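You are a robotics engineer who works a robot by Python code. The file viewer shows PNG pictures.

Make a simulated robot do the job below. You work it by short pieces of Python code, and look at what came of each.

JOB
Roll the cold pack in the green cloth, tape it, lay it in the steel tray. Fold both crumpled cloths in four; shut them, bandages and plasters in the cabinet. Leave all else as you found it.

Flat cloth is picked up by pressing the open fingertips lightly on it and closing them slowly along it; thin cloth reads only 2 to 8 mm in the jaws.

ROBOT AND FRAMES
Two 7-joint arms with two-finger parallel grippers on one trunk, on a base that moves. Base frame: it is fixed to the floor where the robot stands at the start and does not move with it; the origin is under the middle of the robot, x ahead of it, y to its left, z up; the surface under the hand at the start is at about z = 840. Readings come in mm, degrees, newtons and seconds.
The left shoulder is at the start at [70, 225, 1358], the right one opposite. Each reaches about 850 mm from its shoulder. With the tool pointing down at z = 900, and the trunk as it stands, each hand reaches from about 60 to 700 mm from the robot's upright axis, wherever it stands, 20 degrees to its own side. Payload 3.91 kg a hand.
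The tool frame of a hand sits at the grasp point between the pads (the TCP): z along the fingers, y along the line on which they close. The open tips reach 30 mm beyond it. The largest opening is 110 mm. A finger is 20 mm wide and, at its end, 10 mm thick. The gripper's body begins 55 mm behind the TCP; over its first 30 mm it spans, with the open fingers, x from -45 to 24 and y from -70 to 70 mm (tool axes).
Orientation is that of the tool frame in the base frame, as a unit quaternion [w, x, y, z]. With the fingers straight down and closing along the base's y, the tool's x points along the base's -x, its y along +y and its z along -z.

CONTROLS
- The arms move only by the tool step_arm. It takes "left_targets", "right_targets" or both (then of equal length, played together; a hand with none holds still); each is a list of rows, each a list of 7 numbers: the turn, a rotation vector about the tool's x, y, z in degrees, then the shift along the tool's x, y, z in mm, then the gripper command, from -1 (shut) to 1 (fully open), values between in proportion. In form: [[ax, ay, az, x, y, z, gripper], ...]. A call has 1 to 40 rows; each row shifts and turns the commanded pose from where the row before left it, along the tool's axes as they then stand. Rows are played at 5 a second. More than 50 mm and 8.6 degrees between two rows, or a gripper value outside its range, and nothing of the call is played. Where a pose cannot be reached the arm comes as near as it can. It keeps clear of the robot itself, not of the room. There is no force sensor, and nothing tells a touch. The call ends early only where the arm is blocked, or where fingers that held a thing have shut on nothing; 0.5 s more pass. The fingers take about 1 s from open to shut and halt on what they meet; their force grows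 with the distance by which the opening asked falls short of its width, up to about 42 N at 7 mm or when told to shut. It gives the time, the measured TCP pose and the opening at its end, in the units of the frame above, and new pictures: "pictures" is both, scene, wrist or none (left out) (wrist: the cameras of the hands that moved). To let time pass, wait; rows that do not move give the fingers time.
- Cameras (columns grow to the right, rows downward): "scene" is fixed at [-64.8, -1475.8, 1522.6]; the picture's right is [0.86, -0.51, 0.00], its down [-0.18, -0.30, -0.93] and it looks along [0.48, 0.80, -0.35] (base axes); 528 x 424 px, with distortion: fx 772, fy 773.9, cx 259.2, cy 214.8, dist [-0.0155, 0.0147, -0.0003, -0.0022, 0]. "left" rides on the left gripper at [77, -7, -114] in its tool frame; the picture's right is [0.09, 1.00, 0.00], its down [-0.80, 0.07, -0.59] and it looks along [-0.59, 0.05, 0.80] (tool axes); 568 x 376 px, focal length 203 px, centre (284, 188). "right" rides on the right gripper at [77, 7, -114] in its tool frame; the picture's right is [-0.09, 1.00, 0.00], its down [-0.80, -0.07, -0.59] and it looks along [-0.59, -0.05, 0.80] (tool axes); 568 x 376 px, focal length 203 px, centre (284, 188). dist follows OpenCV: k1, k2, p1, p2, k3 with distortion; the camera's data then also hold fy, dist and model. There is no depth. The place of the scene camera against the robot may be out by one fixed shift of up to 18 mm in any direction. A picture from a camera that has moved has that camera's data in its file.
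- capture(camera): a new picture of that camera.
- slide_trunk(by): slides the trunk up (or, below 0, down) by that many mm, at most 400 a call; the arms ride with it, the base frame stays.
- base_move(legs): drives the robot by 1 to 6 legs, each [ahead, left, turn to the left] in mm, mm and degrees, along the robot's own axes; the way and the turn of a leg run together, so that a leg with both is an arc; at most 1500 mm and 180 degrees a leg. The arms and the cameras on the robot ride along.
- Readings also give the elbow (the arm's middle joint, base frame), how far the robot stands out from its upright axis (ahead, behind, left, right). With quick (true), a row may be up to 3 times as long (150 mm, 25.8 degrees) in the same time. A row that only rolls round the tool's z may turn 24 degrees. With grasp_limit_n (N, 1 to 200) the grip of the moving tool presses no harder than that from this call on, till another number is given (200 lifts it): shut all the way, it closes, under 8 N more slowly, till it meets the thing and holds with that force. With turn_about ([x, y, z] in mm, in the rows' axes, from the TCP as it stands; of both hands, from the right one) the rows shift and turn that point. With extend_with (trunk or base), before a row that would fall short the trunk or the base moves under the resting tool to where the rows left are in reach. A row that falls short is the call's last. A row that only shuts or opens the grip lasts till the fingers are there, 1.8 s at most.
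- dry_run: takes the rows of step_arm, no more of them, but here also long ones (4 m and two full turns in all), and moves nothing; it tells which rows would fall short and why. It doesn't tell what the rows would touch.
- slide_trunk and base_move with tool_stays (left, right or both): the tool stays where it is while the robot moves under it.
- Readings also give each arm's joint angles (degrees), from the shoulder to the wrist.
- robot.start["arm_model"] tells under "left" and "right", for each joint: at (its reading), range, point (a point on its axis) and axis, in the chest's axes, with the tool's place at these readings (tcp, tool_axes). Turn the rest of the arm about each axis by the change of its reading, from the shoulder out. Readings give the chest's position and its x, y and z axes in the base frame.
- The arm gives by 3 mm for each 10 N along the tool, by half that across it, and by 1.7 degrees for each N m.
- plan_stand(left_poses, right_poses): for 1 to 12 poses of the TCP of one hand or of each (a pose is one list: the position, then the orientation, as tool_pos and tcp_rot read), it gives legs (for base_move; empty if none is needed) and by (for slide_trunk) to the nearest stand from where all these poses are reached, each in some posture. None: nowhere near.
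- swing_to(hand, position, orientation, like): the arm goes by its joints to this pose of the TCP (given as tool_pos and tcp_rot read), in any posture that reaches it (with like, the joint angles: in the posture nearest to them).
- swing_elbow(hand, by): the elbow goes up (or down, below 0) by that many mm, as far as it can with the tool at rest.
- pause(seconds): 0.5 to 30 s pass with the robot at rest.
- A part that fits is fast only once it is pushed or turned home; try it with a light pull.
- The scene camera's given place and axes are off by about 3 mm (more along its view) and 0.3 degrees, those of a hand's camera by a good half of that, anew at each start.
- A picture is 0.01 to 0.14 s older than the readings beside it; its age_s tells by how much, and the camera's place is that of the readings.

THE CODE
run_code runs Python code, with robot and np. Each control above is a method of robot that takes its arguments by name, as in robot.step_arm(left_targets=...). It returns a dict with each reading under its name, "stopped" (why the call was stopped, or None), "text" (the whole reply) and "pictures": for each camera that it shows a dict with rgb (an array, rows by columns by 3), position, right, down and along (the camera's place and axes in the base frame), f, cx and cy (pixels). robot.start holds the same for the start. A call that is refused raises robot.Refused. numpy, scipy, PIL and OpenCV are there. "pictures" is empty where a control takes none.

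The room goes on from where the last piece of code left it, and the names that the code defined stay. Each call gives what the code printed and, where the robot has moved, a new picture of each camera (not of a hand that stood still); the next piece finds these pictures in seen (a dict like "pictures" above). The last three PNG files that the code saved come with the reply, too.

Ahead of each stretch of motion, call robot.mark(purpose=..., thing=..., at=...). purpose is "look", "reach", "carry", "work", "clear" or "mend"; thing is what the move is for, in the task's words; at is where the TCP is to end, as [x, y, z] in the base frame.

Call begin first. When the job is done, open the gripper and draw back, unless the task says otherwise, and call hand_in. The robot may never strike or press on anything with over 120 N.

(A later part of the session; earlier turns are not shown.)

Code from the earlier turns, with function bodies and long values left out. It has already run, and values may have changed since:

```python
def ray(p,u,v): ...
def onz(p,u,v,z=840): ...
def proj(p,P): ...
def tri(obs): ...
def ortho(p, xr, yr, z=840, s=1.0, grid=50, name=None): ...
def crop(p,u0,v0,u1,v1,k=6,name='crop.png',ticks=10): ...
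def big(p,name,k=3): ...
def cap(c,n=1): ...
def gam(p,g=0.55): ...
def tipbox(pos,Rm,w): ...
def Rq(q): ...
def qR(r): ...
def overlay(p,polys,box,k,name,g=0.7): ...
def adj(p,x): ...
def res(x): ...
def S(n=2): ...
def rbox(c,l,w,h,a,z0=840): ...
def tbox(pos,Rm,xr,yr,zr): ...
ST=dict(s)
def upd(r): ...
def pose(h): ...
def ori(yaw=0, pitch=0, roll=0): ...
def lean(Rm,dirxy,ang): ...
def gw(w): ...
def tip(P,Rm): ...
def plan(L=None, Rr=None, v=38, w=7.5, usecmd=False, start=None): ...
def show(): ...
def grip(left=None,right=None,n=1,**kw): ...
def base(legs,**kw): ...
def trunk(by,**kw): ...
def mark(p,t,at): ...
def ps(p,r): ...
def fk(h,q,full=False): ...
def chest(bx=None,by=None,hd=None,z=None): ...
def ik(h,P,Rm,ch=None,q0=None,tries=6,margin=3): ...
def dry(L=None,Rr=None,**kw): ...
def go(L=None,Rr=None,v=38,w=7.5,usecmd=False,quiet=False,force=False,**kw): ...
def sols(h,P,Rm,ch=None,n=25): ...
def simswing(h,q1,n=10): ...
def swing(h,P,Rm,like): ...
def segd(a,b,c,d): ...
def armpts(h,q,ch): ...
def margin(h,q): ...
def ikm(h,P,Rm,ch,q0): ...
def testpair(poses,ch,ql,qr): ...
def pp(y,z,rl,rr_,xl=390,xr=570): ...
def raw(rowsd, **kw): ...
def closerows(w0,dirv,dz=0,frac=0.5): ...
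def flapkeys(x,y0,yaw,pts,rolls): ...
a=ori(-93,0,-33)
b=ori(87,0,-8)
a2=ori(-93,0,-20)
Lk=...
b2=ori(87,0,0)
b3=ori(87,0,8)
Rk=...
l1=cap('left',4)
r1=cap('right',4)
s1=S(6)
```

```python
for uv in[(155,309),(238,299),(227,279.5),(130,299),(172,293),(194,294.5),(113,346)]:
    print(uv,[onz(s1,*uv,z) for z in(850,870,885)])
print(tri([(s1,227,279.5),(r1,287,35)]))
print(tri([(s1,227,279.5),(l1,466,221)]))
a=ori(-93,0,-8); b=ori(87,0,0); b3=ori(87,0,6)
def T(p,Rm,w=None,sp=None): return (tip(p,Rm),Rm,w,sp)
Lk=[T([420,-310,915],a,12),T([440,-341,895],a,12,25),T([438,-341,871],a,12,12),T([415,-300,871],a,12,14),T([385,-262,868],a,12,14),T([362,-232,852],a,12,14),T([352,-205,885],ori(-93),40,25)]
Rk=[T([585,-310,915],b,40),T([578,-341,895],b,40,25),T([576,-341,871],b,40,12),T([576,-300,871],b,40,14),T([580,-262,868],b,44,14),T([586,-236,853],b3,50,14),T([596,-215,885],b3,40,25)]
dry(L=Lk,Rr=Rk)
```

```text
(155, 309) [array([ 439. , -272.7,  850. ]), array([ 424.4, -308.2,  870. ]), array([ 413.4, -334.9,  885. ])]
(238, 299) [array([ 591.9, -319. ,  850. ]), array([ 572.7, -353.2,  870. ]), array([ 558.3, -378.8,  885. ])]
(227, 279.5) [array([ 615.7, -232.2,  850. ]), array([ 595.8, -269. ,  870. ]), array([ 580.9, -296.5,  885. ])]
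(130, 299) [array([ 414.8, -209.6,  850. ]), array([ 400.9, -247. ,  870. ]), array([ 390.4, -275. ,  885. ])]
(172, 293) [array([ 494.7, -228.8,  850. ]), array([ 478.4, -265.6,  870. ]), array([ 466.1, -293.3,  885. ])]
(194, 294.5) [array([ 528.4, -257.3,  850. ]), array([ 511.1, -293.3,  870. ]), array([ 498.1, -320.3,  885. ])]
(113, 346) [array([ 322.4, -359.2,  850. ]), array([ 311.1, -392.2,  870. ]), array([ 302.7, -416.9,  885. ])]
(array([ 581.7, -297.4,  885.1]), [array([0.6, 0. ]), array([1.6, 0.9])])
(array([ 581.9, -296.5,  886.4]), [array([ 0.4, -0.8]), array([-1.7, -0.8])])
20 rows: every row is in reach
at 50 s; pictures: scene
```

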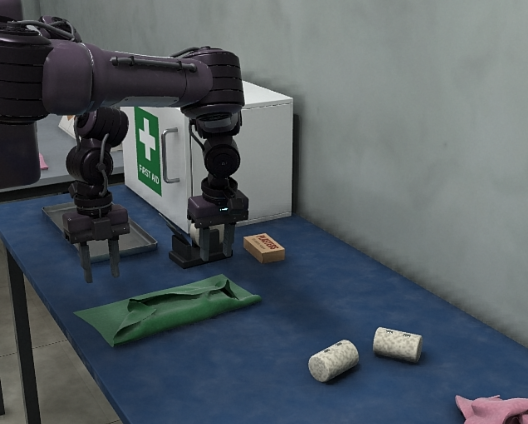

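```python
mark('mend','green cloth',Rk[-1][0])
go(L=Lk,Rr=Rk)
l1=cap('left',3); r1=cap('right',3); s1=S(4)
crop(gam(r1,.7),190,0,568,170,4,'c1.png');crop(gam(l1,.7),220,90,568,240,4,'c2.png');crop(gam(s1,.7),70,258,270,352,7,'c3.png')
```

```text
left 20 rows; at [ 352.  -204.6  915.2] err [0.  0.4 0.2] ang 0.2 w 39.9
right 20 rows; at [ 595.6 -218.   914.8] err [-0.4  0.1 -0. ] ang 0.2 w 40.2
at 55 s; pictures: scene, right, left, c1.png, c2.png, c3.png
```

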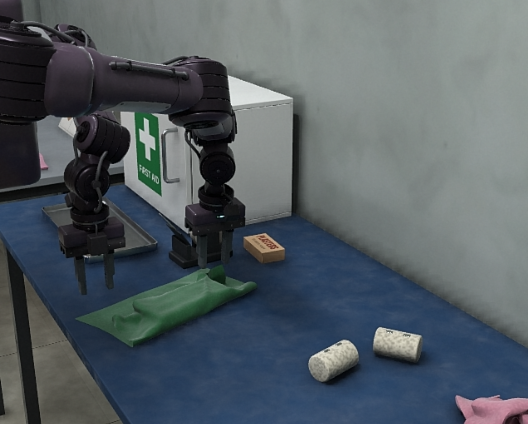

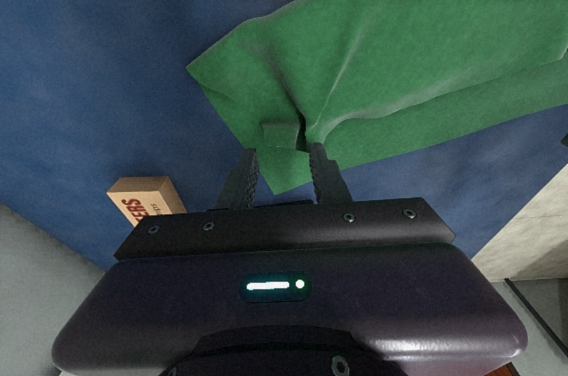

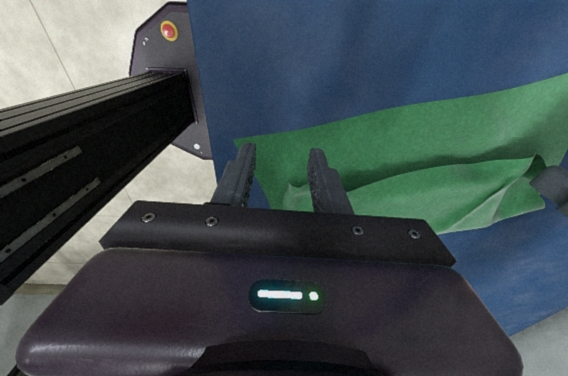

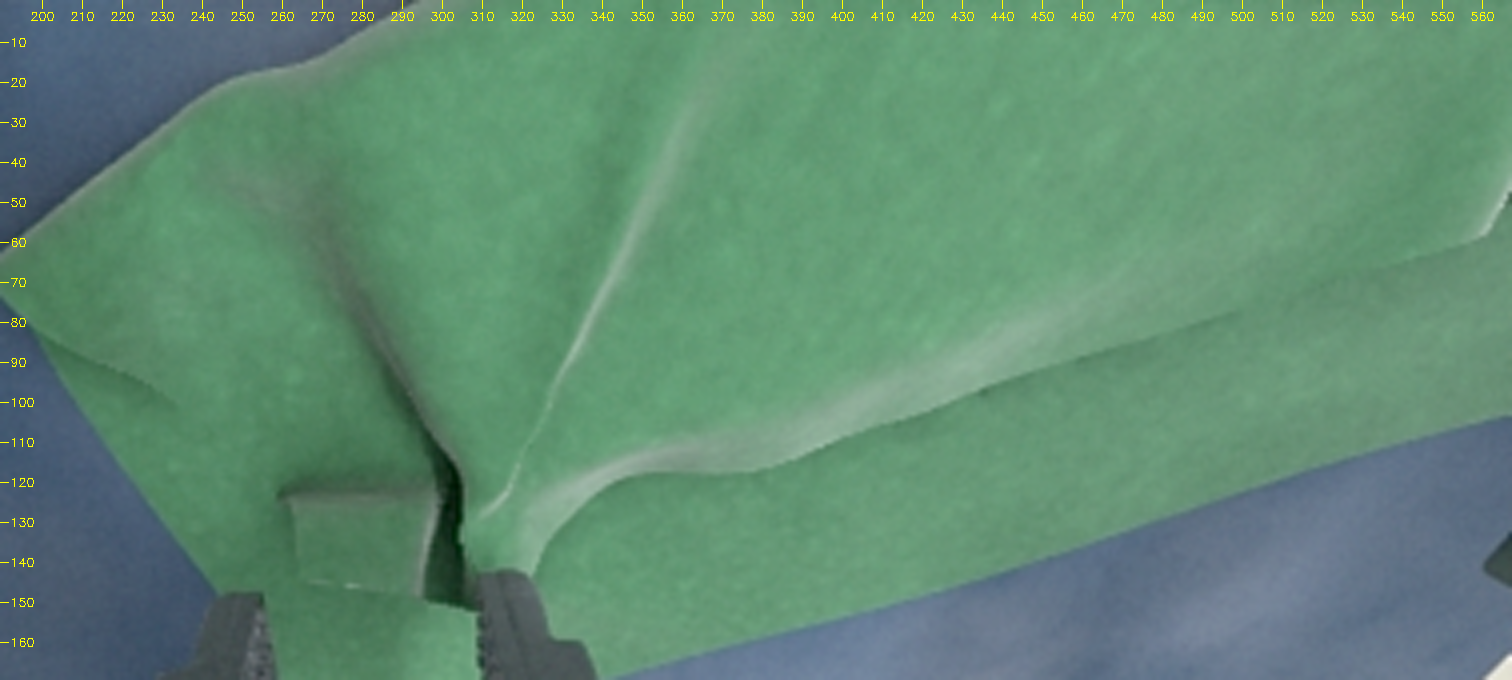

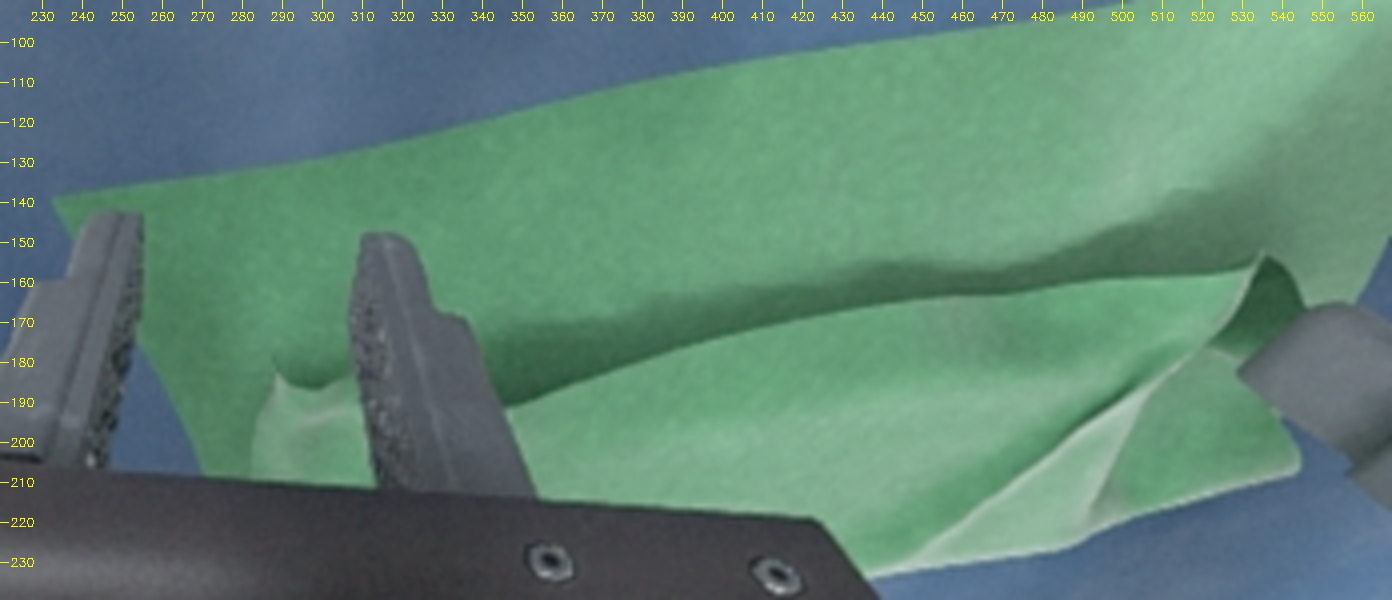

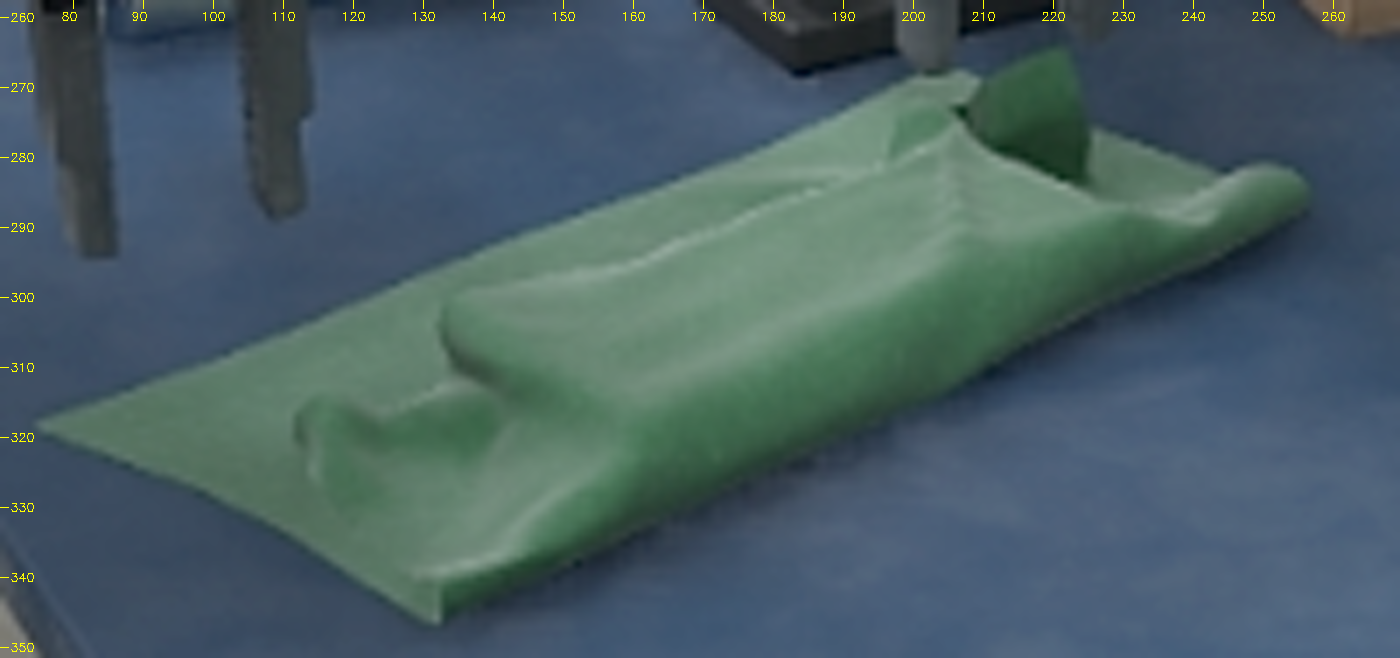

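```python
ortho(l1,(280,680),(-400,-80),z=841,s=2.5,grid=20,name='o1.png');ortho(r1,(280,680),(-400,-80),z=841,s=2.5,grid=20,name='o2.png');ortho(s1,(280,700),(-400,-80),z=841,s=2.5,grid=20,name='o3.png')
print(tri([(s1,221,264.5),(r1,262,122)]),tri([(s1,133,301),(r1,560,58)]))
```

```text
(array([ 601.2, -246.1,  891.8]), [array([2.6, 0.2]), array([7.1, 2.9])]) (array([ 404.2, -253.3,  867.5]), [array([0.1, 0.1]), array([0.2, 0.2])])
at 55 s; pictures: o1.png, o2.png, o3.png
```

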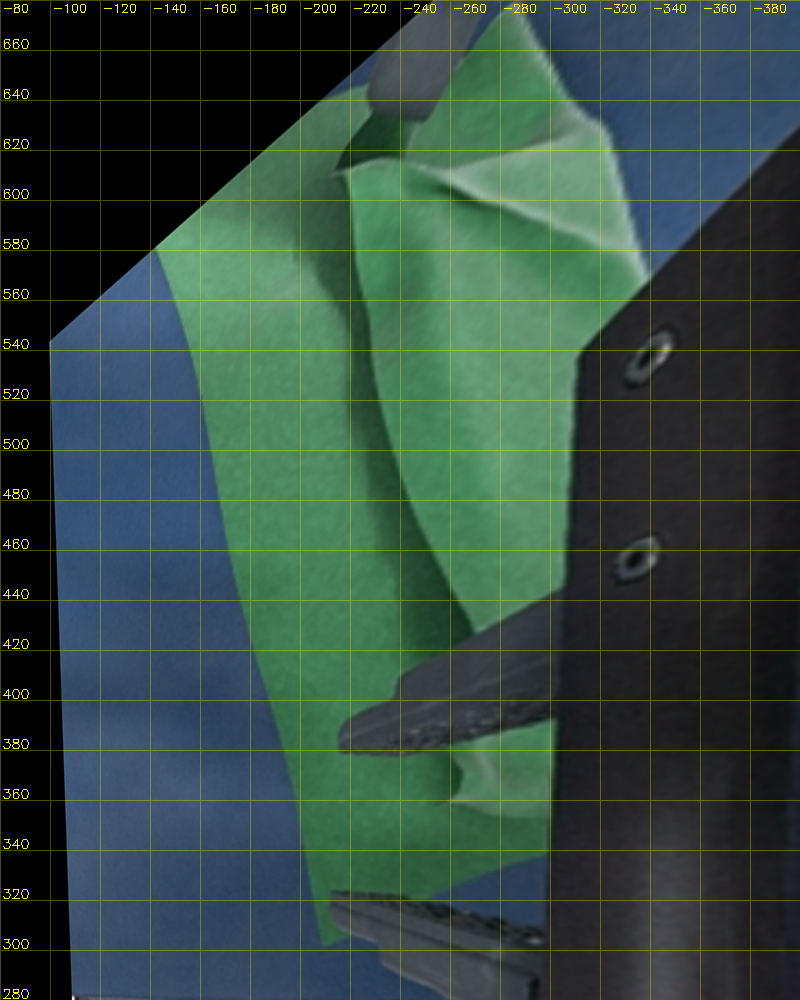

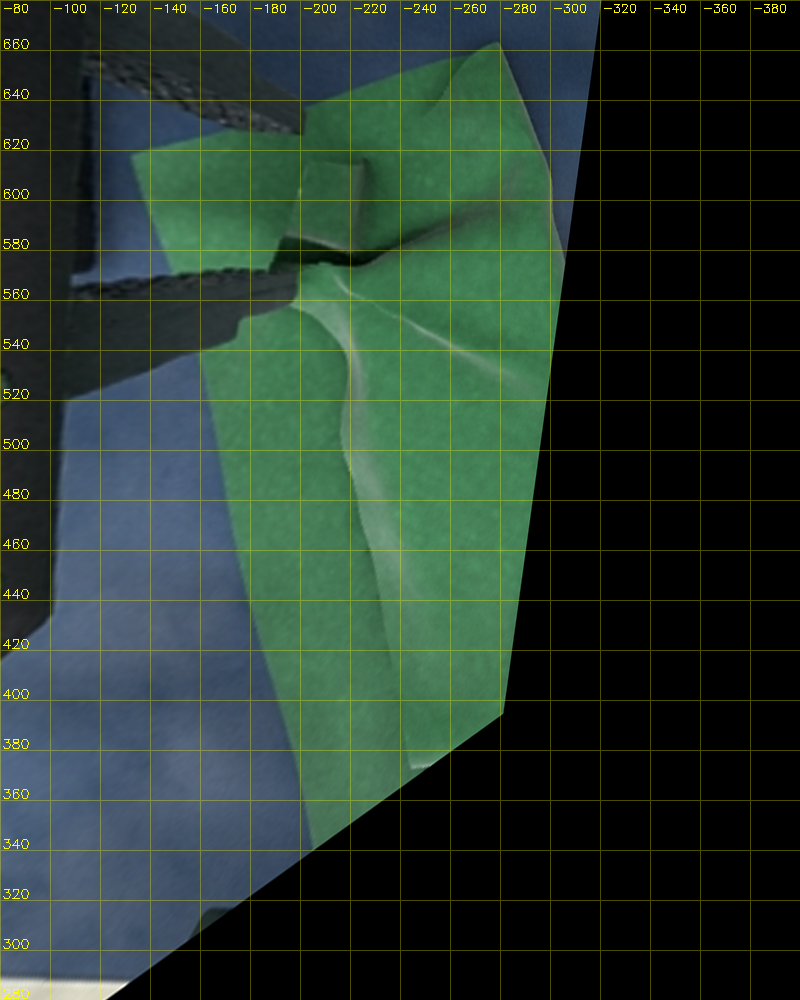

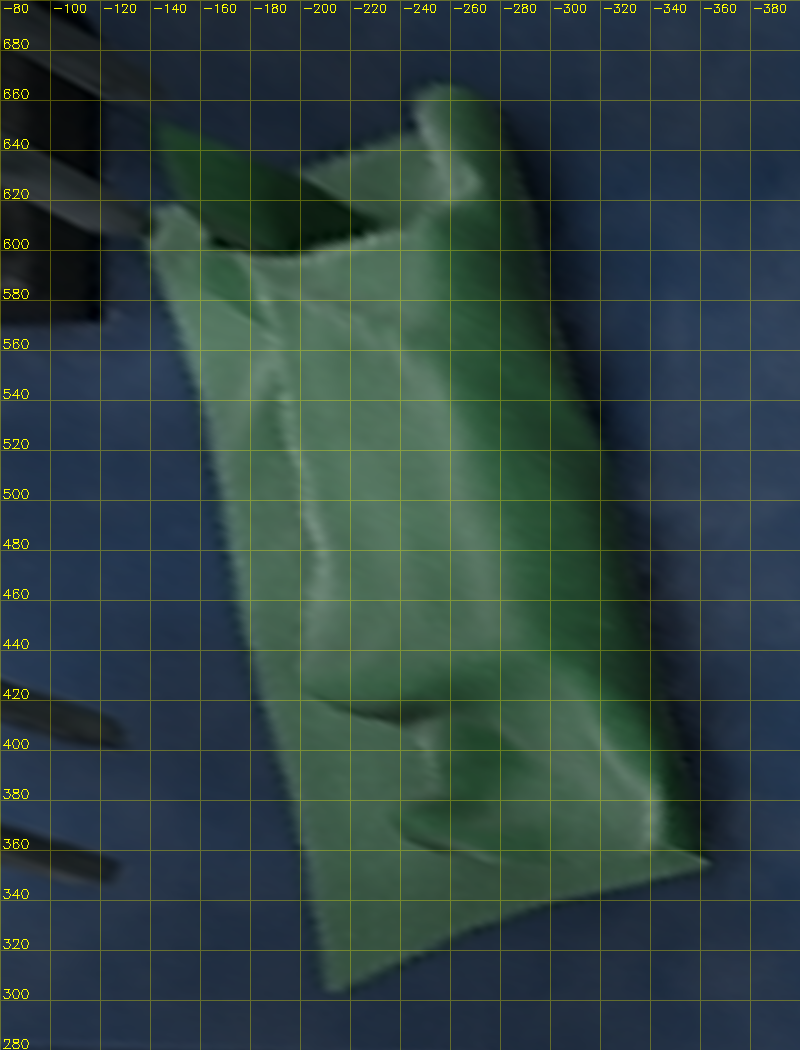

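```python
g0=ori(-165.5)
Lk=[T([400,-235,920],ori(-120),80),T([489,-283,900],g0,108),T([491,-284,846],g0,108,14)]
Rk=[T([600,-330,950],ori(110),40),T([600,-490,960],ori(160),34),T([600,-520,960],ori(180),34)]
if dry(L=Lk,Rr=Rk):
    mark('reach','cold pack',Lk[-1][0])
    go(L=Lk[:2],Rr=[Rk[0],Rk[2]])
    l1=cap('left',2); ortho(l1,(330,680),(-400,-120),z=862,s=2.5,grid=20,name='o1.png'); show()
```

```text
16 rows: every row is in reach
left 15 rows; at [ 489.4 -284.3  929.3] err [ 0.4 -1.3 -0.7] ang 0.4 w 108.1
right 15 rows; at [ 599.6 -520.8  989.5] err [-0.4 -0.8 -0.5] ang 0.6 w 33.9
left [ 489.4 -284.3  929.3] z [-0.0, 0.01, -1.0] y [0.25, -0.97, -0.01] w 108.1 q [88.0, 12.0, -119.0, 96.0, -61.0, -5.0, 7.0] el [453.0, -39.0, 1337.0]
right [ 599.6 -520.8  989.5] z [0.0, 0.01, -1.0] y [-0.01, -1.0, -0.01] w 33.9 q [100.0, 35.0, -126.0, 91.0, -60.0, 8.0, -34.0] el [411.0, -696.0, 1394.0]
base [86.1, -309.7, 0.1] chest [93.6, -313.6, 1359.1] t 59.5
at 59 s; pictures: scene, right, left, o1.png
```

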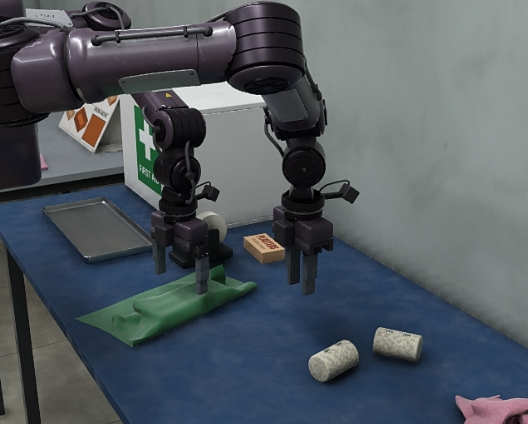

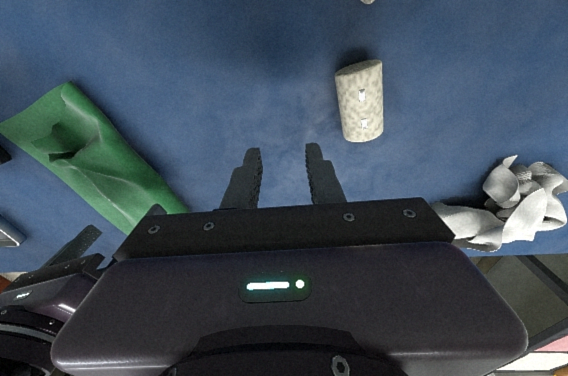

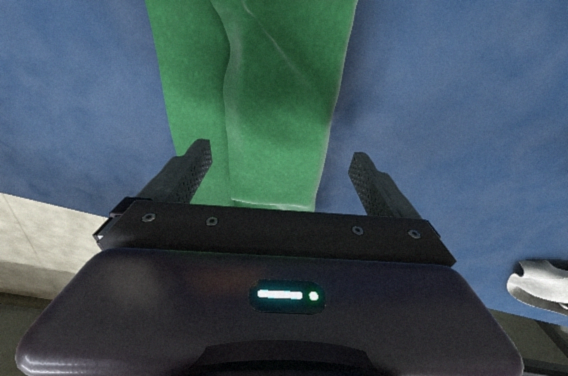

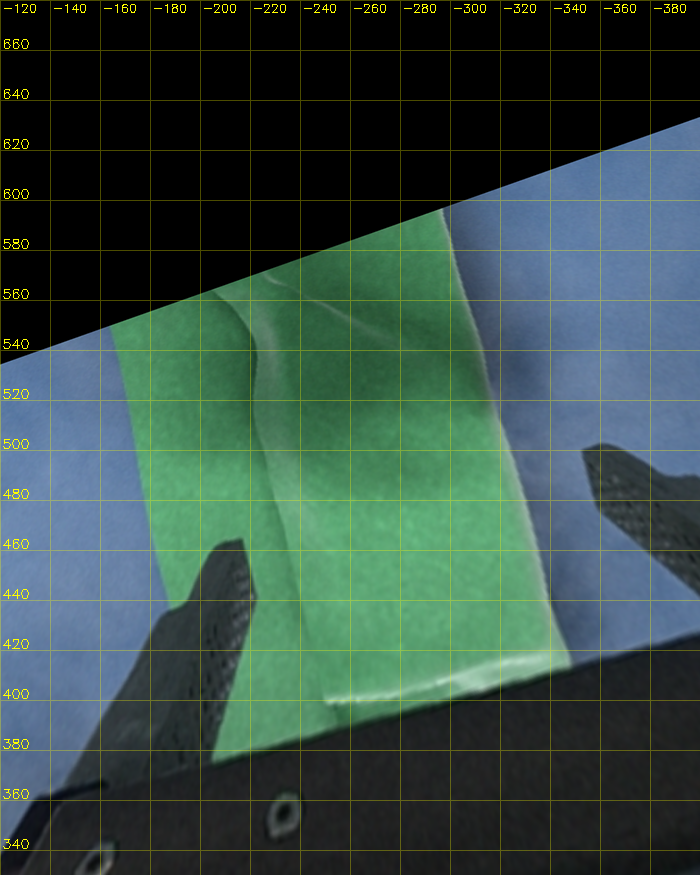

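```python
go(L=[T([489.5,-280,875],g0,108),T([490.5,-284,846],g0,108,12)],v=25)
grip(left=0,grasp_limit_n=12)
Lk=[T([487,-315,846],ori(-175),None,14),T([470,-345,846],ori(-205),None,14),T([448,-350,846],ori(-240),None,14),T([440,-350,846],ori(-270),None,14)]
if dry(L=Lk):
    mark('carry','cold pack',Lk[-1][0])
    go(L=Lk)
    l1=cap('left',2); r1=cap('right',2); s1=S()
    ortho(s1,(300,680),(-560,-120),z=841,s=2.5,grid=20,name='o1.png');ortho(r1,(300,680),(-560,-120),z=841,s=2.5,grid=20,name='o2.png')
```

```text
left 5 rows; at [ 490.8 -284.   875.9] err [ 0.3  0.  -0.1] ang 0.3 w 108.1
grip 72.1 33.9 None
17 rows: every row is in reach
left 17 rows; at [ 440.  -350.1  875.7] err [ 0.  -0.1 -0.3] ang 0.2 w 72.1
at 68 s; pictures: scene, left, o1.png, o2.png
```

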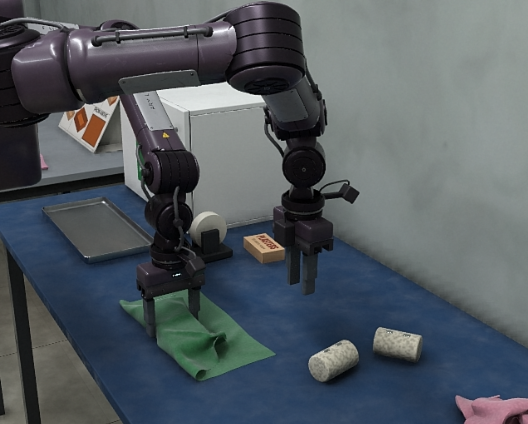

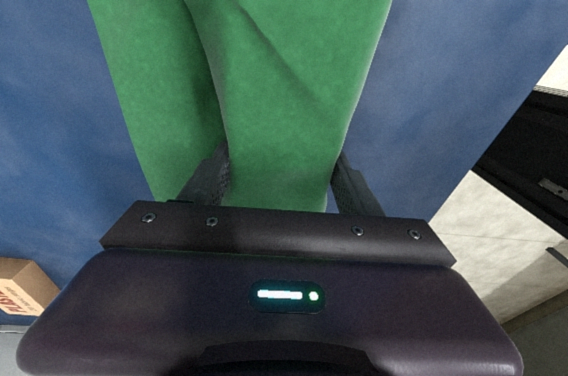

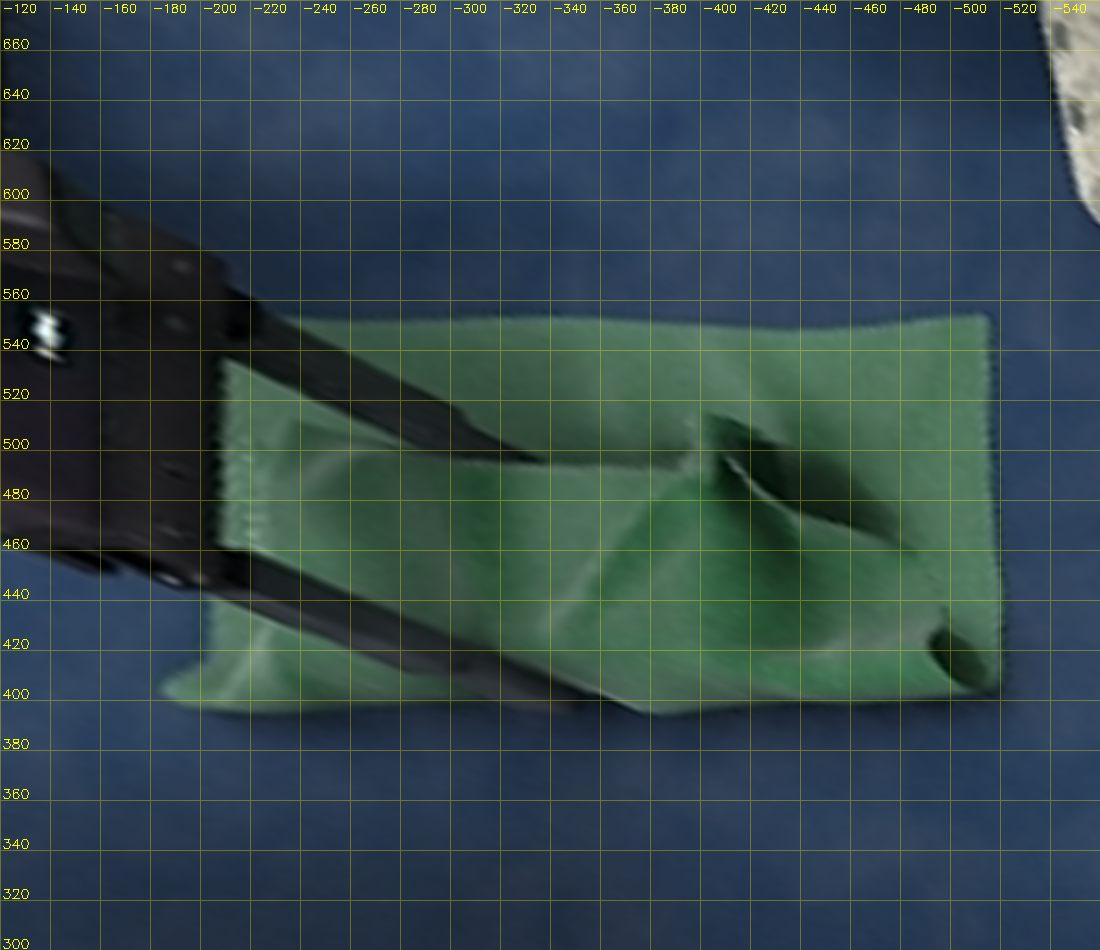

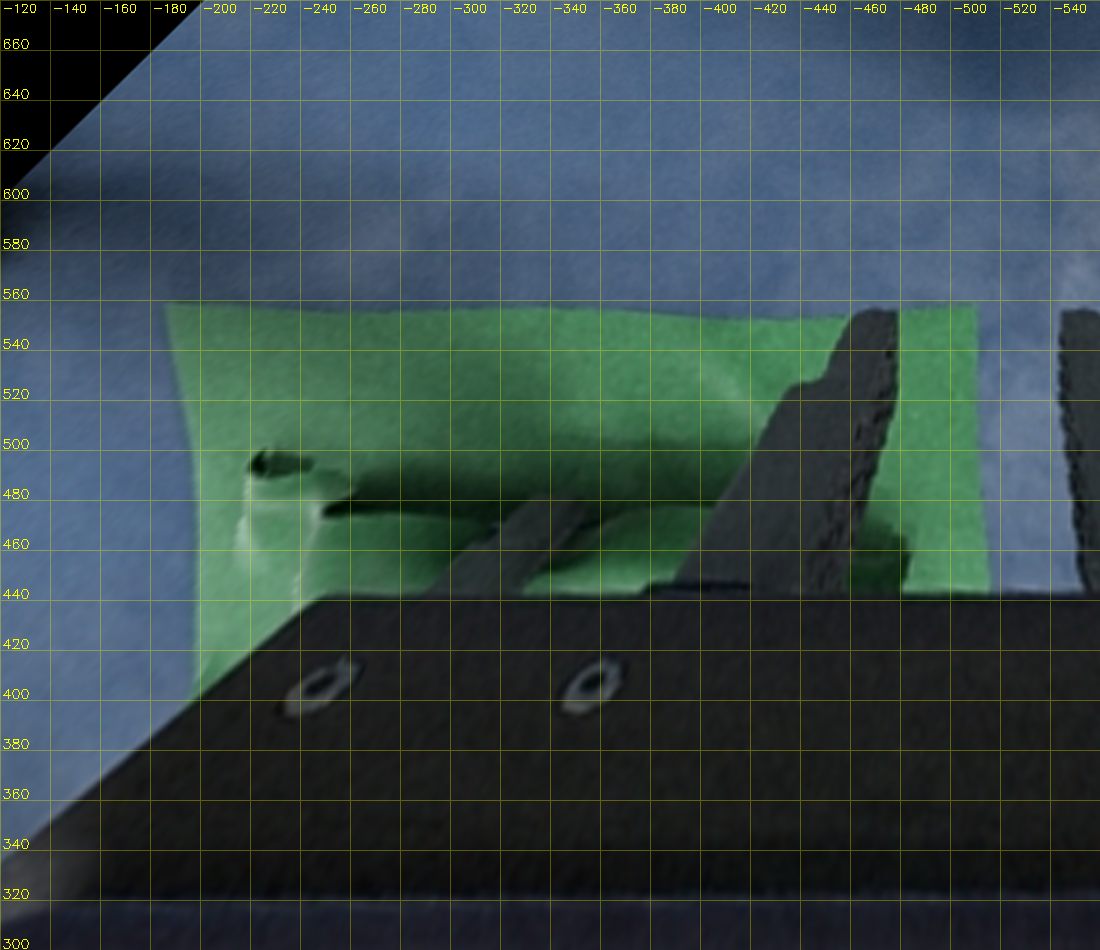

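```python
grip(left=90)
RA=ori(-180); RB=ori(180)
Lk=[T([440,-350,895],ori(-265),80,25),T([520,-250,895],ori(-205),36),T([554,-215,862],RA,32),T([554,-215,840.3],RA,32,8)]
Rk=[T([595,-518,950],RB,32),T([575,-500,915],RB,32),T([553,-483,862],RB,32),T([553,-483,840.3],RB,32,8)]
if dry(L=Lk,Rr=Rk):
    mark('reach','green cloth',Lk[-1][0])
    go(L=Lk,Rr=Rk); show()
    l1=cap('left',2); r1=cap('right',2)
    crop(gam(l1,.7),180,80,400,220,5,'c1.png');crop(gam(r1,.7),180,80,400,220,5,'c2.png')
```

```text
grip 90.3 33.9 None
19 rows: every row is in reach
left 19 rows; at [ 554.2 -214.7  871.4] err [0.2 0.3 1.1] ang 0.1 w 30.4
right 19 rows; at [ 552.8 -482.   871.2] err [-0.2  1.   0.9] ang 0.3 w 31.1
left [ 554.2 -214.7  871.4] z [-0.0, 0.0, -1.0] y [0.0, -1.0, 0.0] w 30.4 q [76.0, 21.0, -114.0, 79.0, -59.0, -8.0, -31.0] el [433.0, 1.0, 1284.0]
right [ 552.8 -482.   871.2] z [0.0, 0.0, -1.0] y [0.0, -1.0, 0.0] w 31.1 q [82.0, 30.0, -123.0, 85.0, -52.0, -5.0, -34.0] el [422.0, -671.0, 1312.0]
base [86.1, -309.7, 0.1] chest [92.7, -313.0, 1362.1] t 73.2
at 73 s; pictures: scene, right, left, c1.png, c2.png
```

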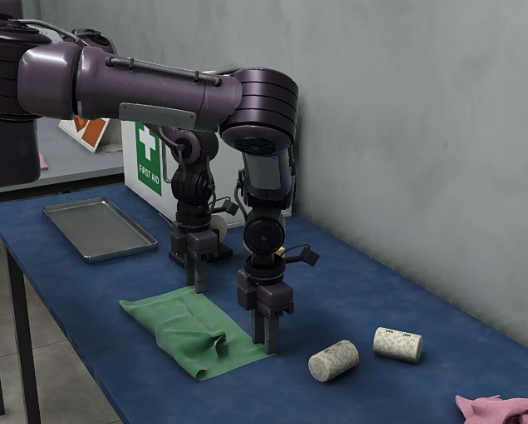

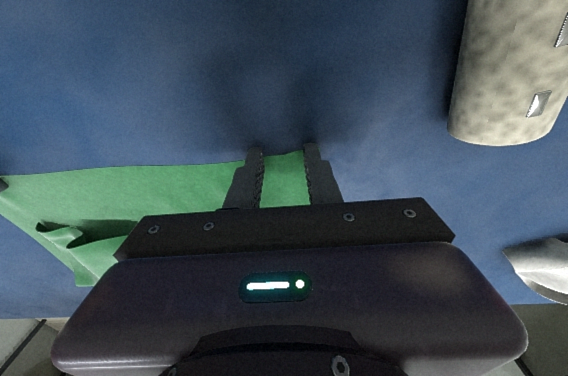

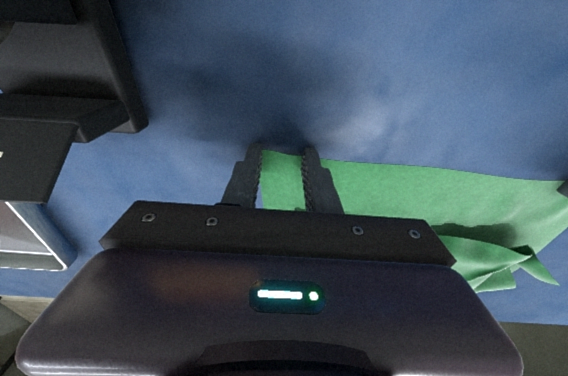

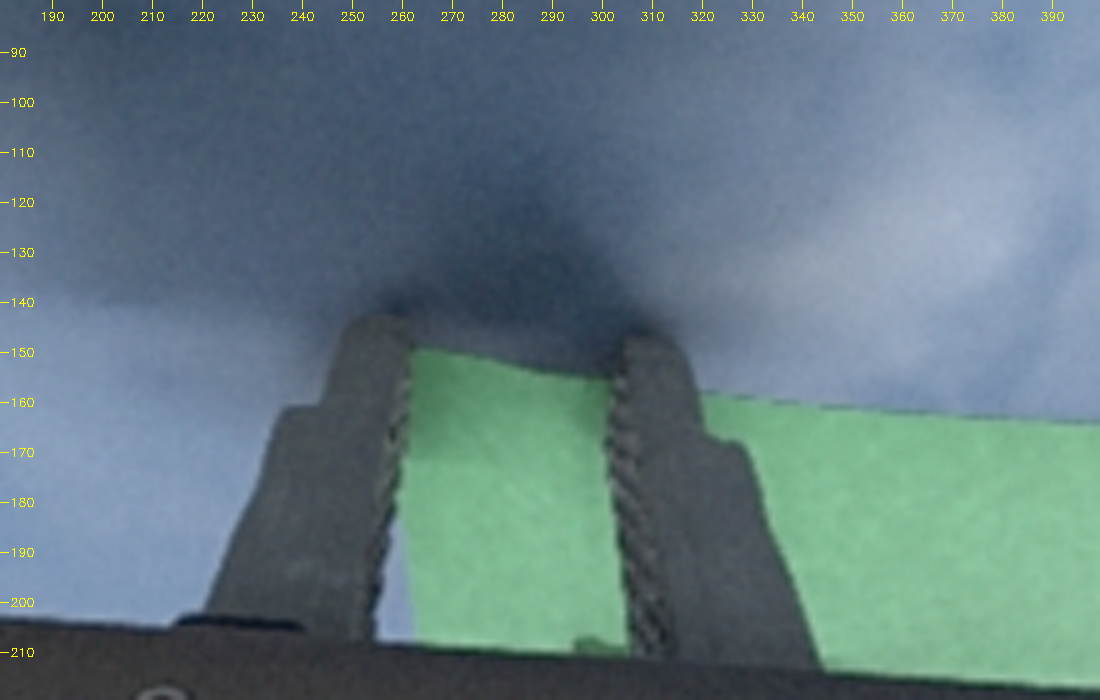

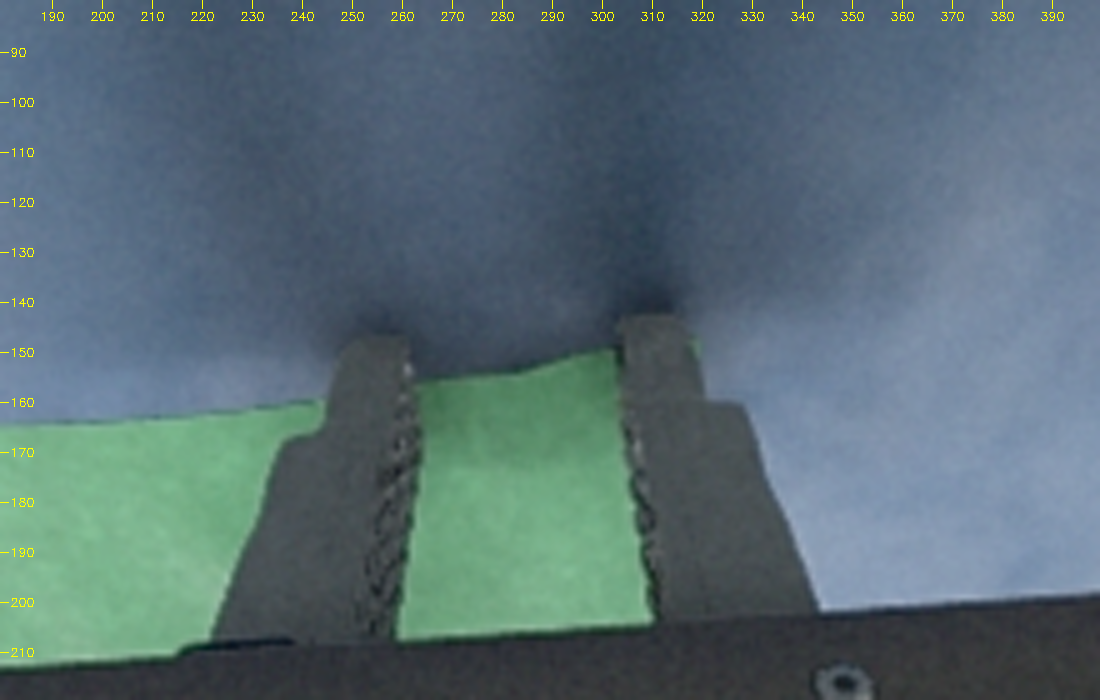

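```python
mark('work','green cloth',[425,-225,897])
raw({'left':closerows(32,[0,-1,0],0,0.45),'right':closerows(32,[0,1,0],0,0.45)},grasp_limit_n=200)
path=[(541,872,8),(512,903,20),(480,914,33),(456,899,44),(446,881,52)]
Lk=[T([x,-225,z],ori(-180,p),None,15) for x,z,p in path]
Rk=[T([x-1,-472,z],ori(180,p),None,15) for x,z,p in path]
if min(ST['left_grip_width'],ST['right_grip_width'])>1.5 and dry(L=Lk,Rr=Rk):
    go(L=Lk,Rr=Rk)
    l1=cap('left',2); r1=cap('right',2); s1=S()
    crop(gam(s1,.7),90,260,300,400,7,'c3.png')
```

```text
None [('left', array([ 553.8, -226.5,  871.4]), 2.1), ('right', array([ 552.5, -471. ,  871.3]), 2.1)]
14 rows: every row is in reach
left 14 rows; at [ 421.9 -225.5  899.5] err [-0.5 -0.5  0. ] ang 0.6 w 2.4
right 14 rows; at [ 420.9 -472.   897.9] err [-0.5  0.  -1.6] ang 0.5 w 2.1
at 79 s; pictures: scene, right, left, c3.png
```

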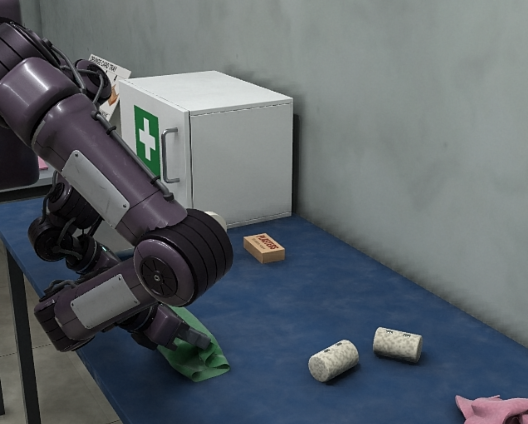

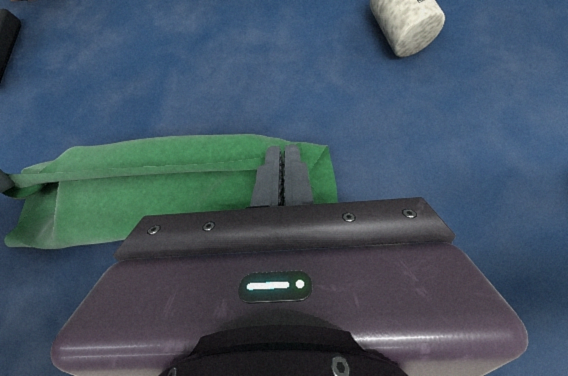

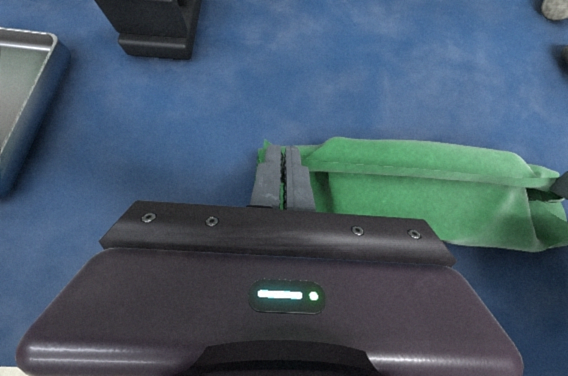

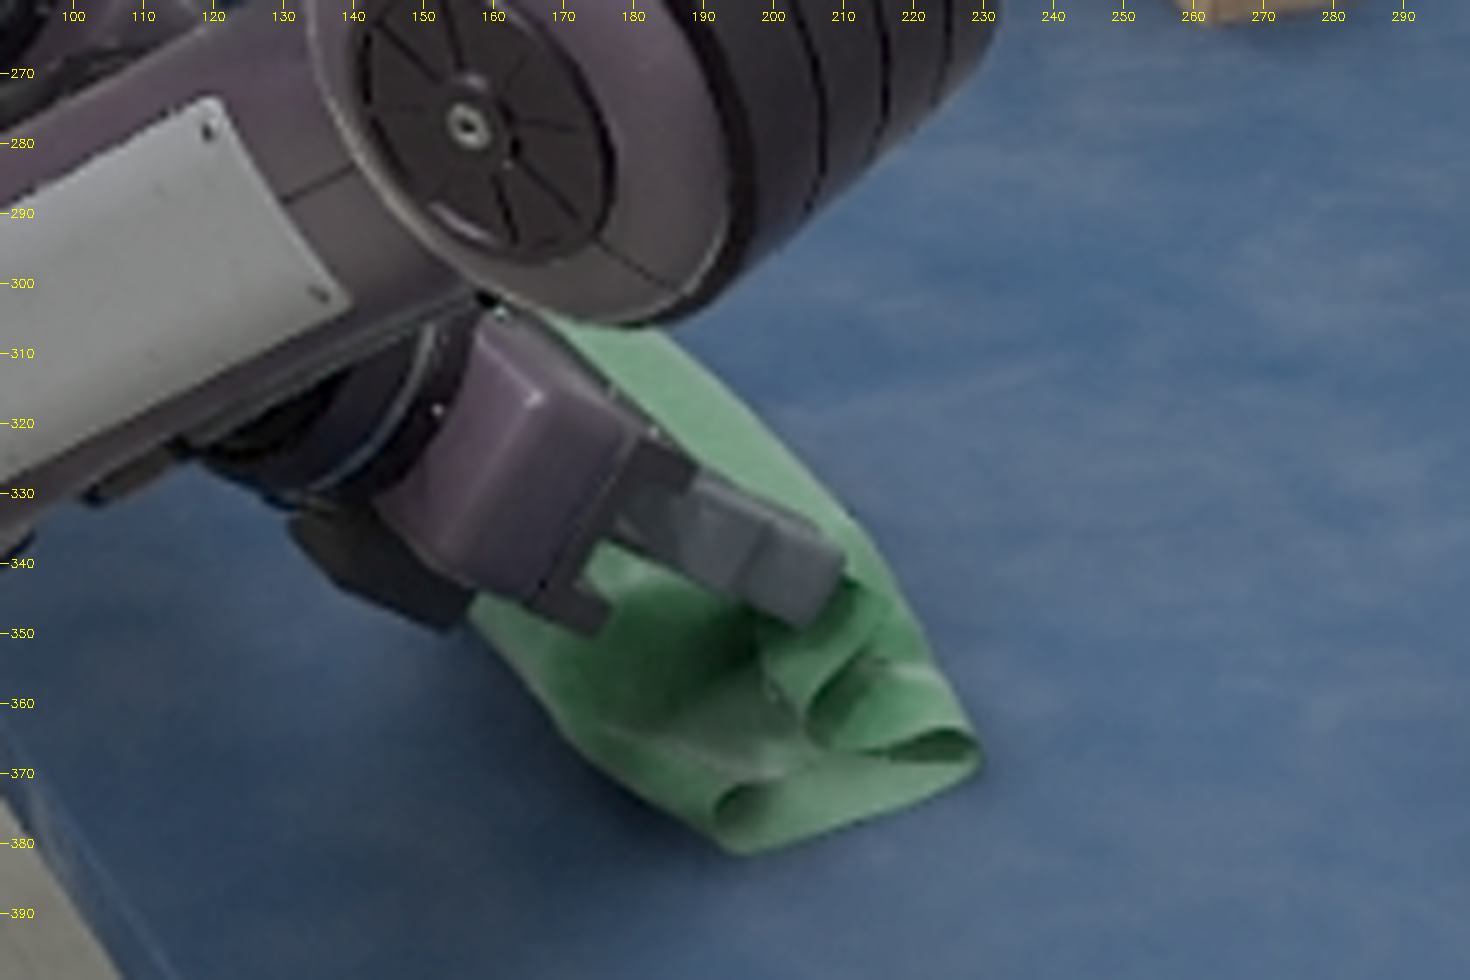

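```python
show()
ortho(l1,(360,540),(-540,-160),z=872,s=4,grid=20,name='o1.png');ortho(r1,(360,540),(-540,-160),z=872,s=4,grid=20,name='o2.png')
crop(gam(l1,.8),240,110,568,270,5,'c1.png')
```

```text
left [ 421.9 -225.5  899.5] z [0.79, -0.0, -0.61] y [-0.01, -1.0, -0.0] w 2.4 q [65.0, 17.0, -132.0, 113.0, -58.0, -92.0, 7.0] el [416.0, -13.0, 1226.0]
right [ 420.9 -472.   897.9] z [0.79, 0.0, -0.62] y [0.01, -1.0, 0.0] w 2.1 q [37.0, 44.0, -126.0, 114.0, 83.0, -52.0, -139.0] el [285.0, -733.0, 1169.0]
base [86.1, -309.7, 0.1] chest [90.5, -313.7, 1358.7] t 79.1
at 79 s; pictures: o1.png, o2.png, c1.png
```

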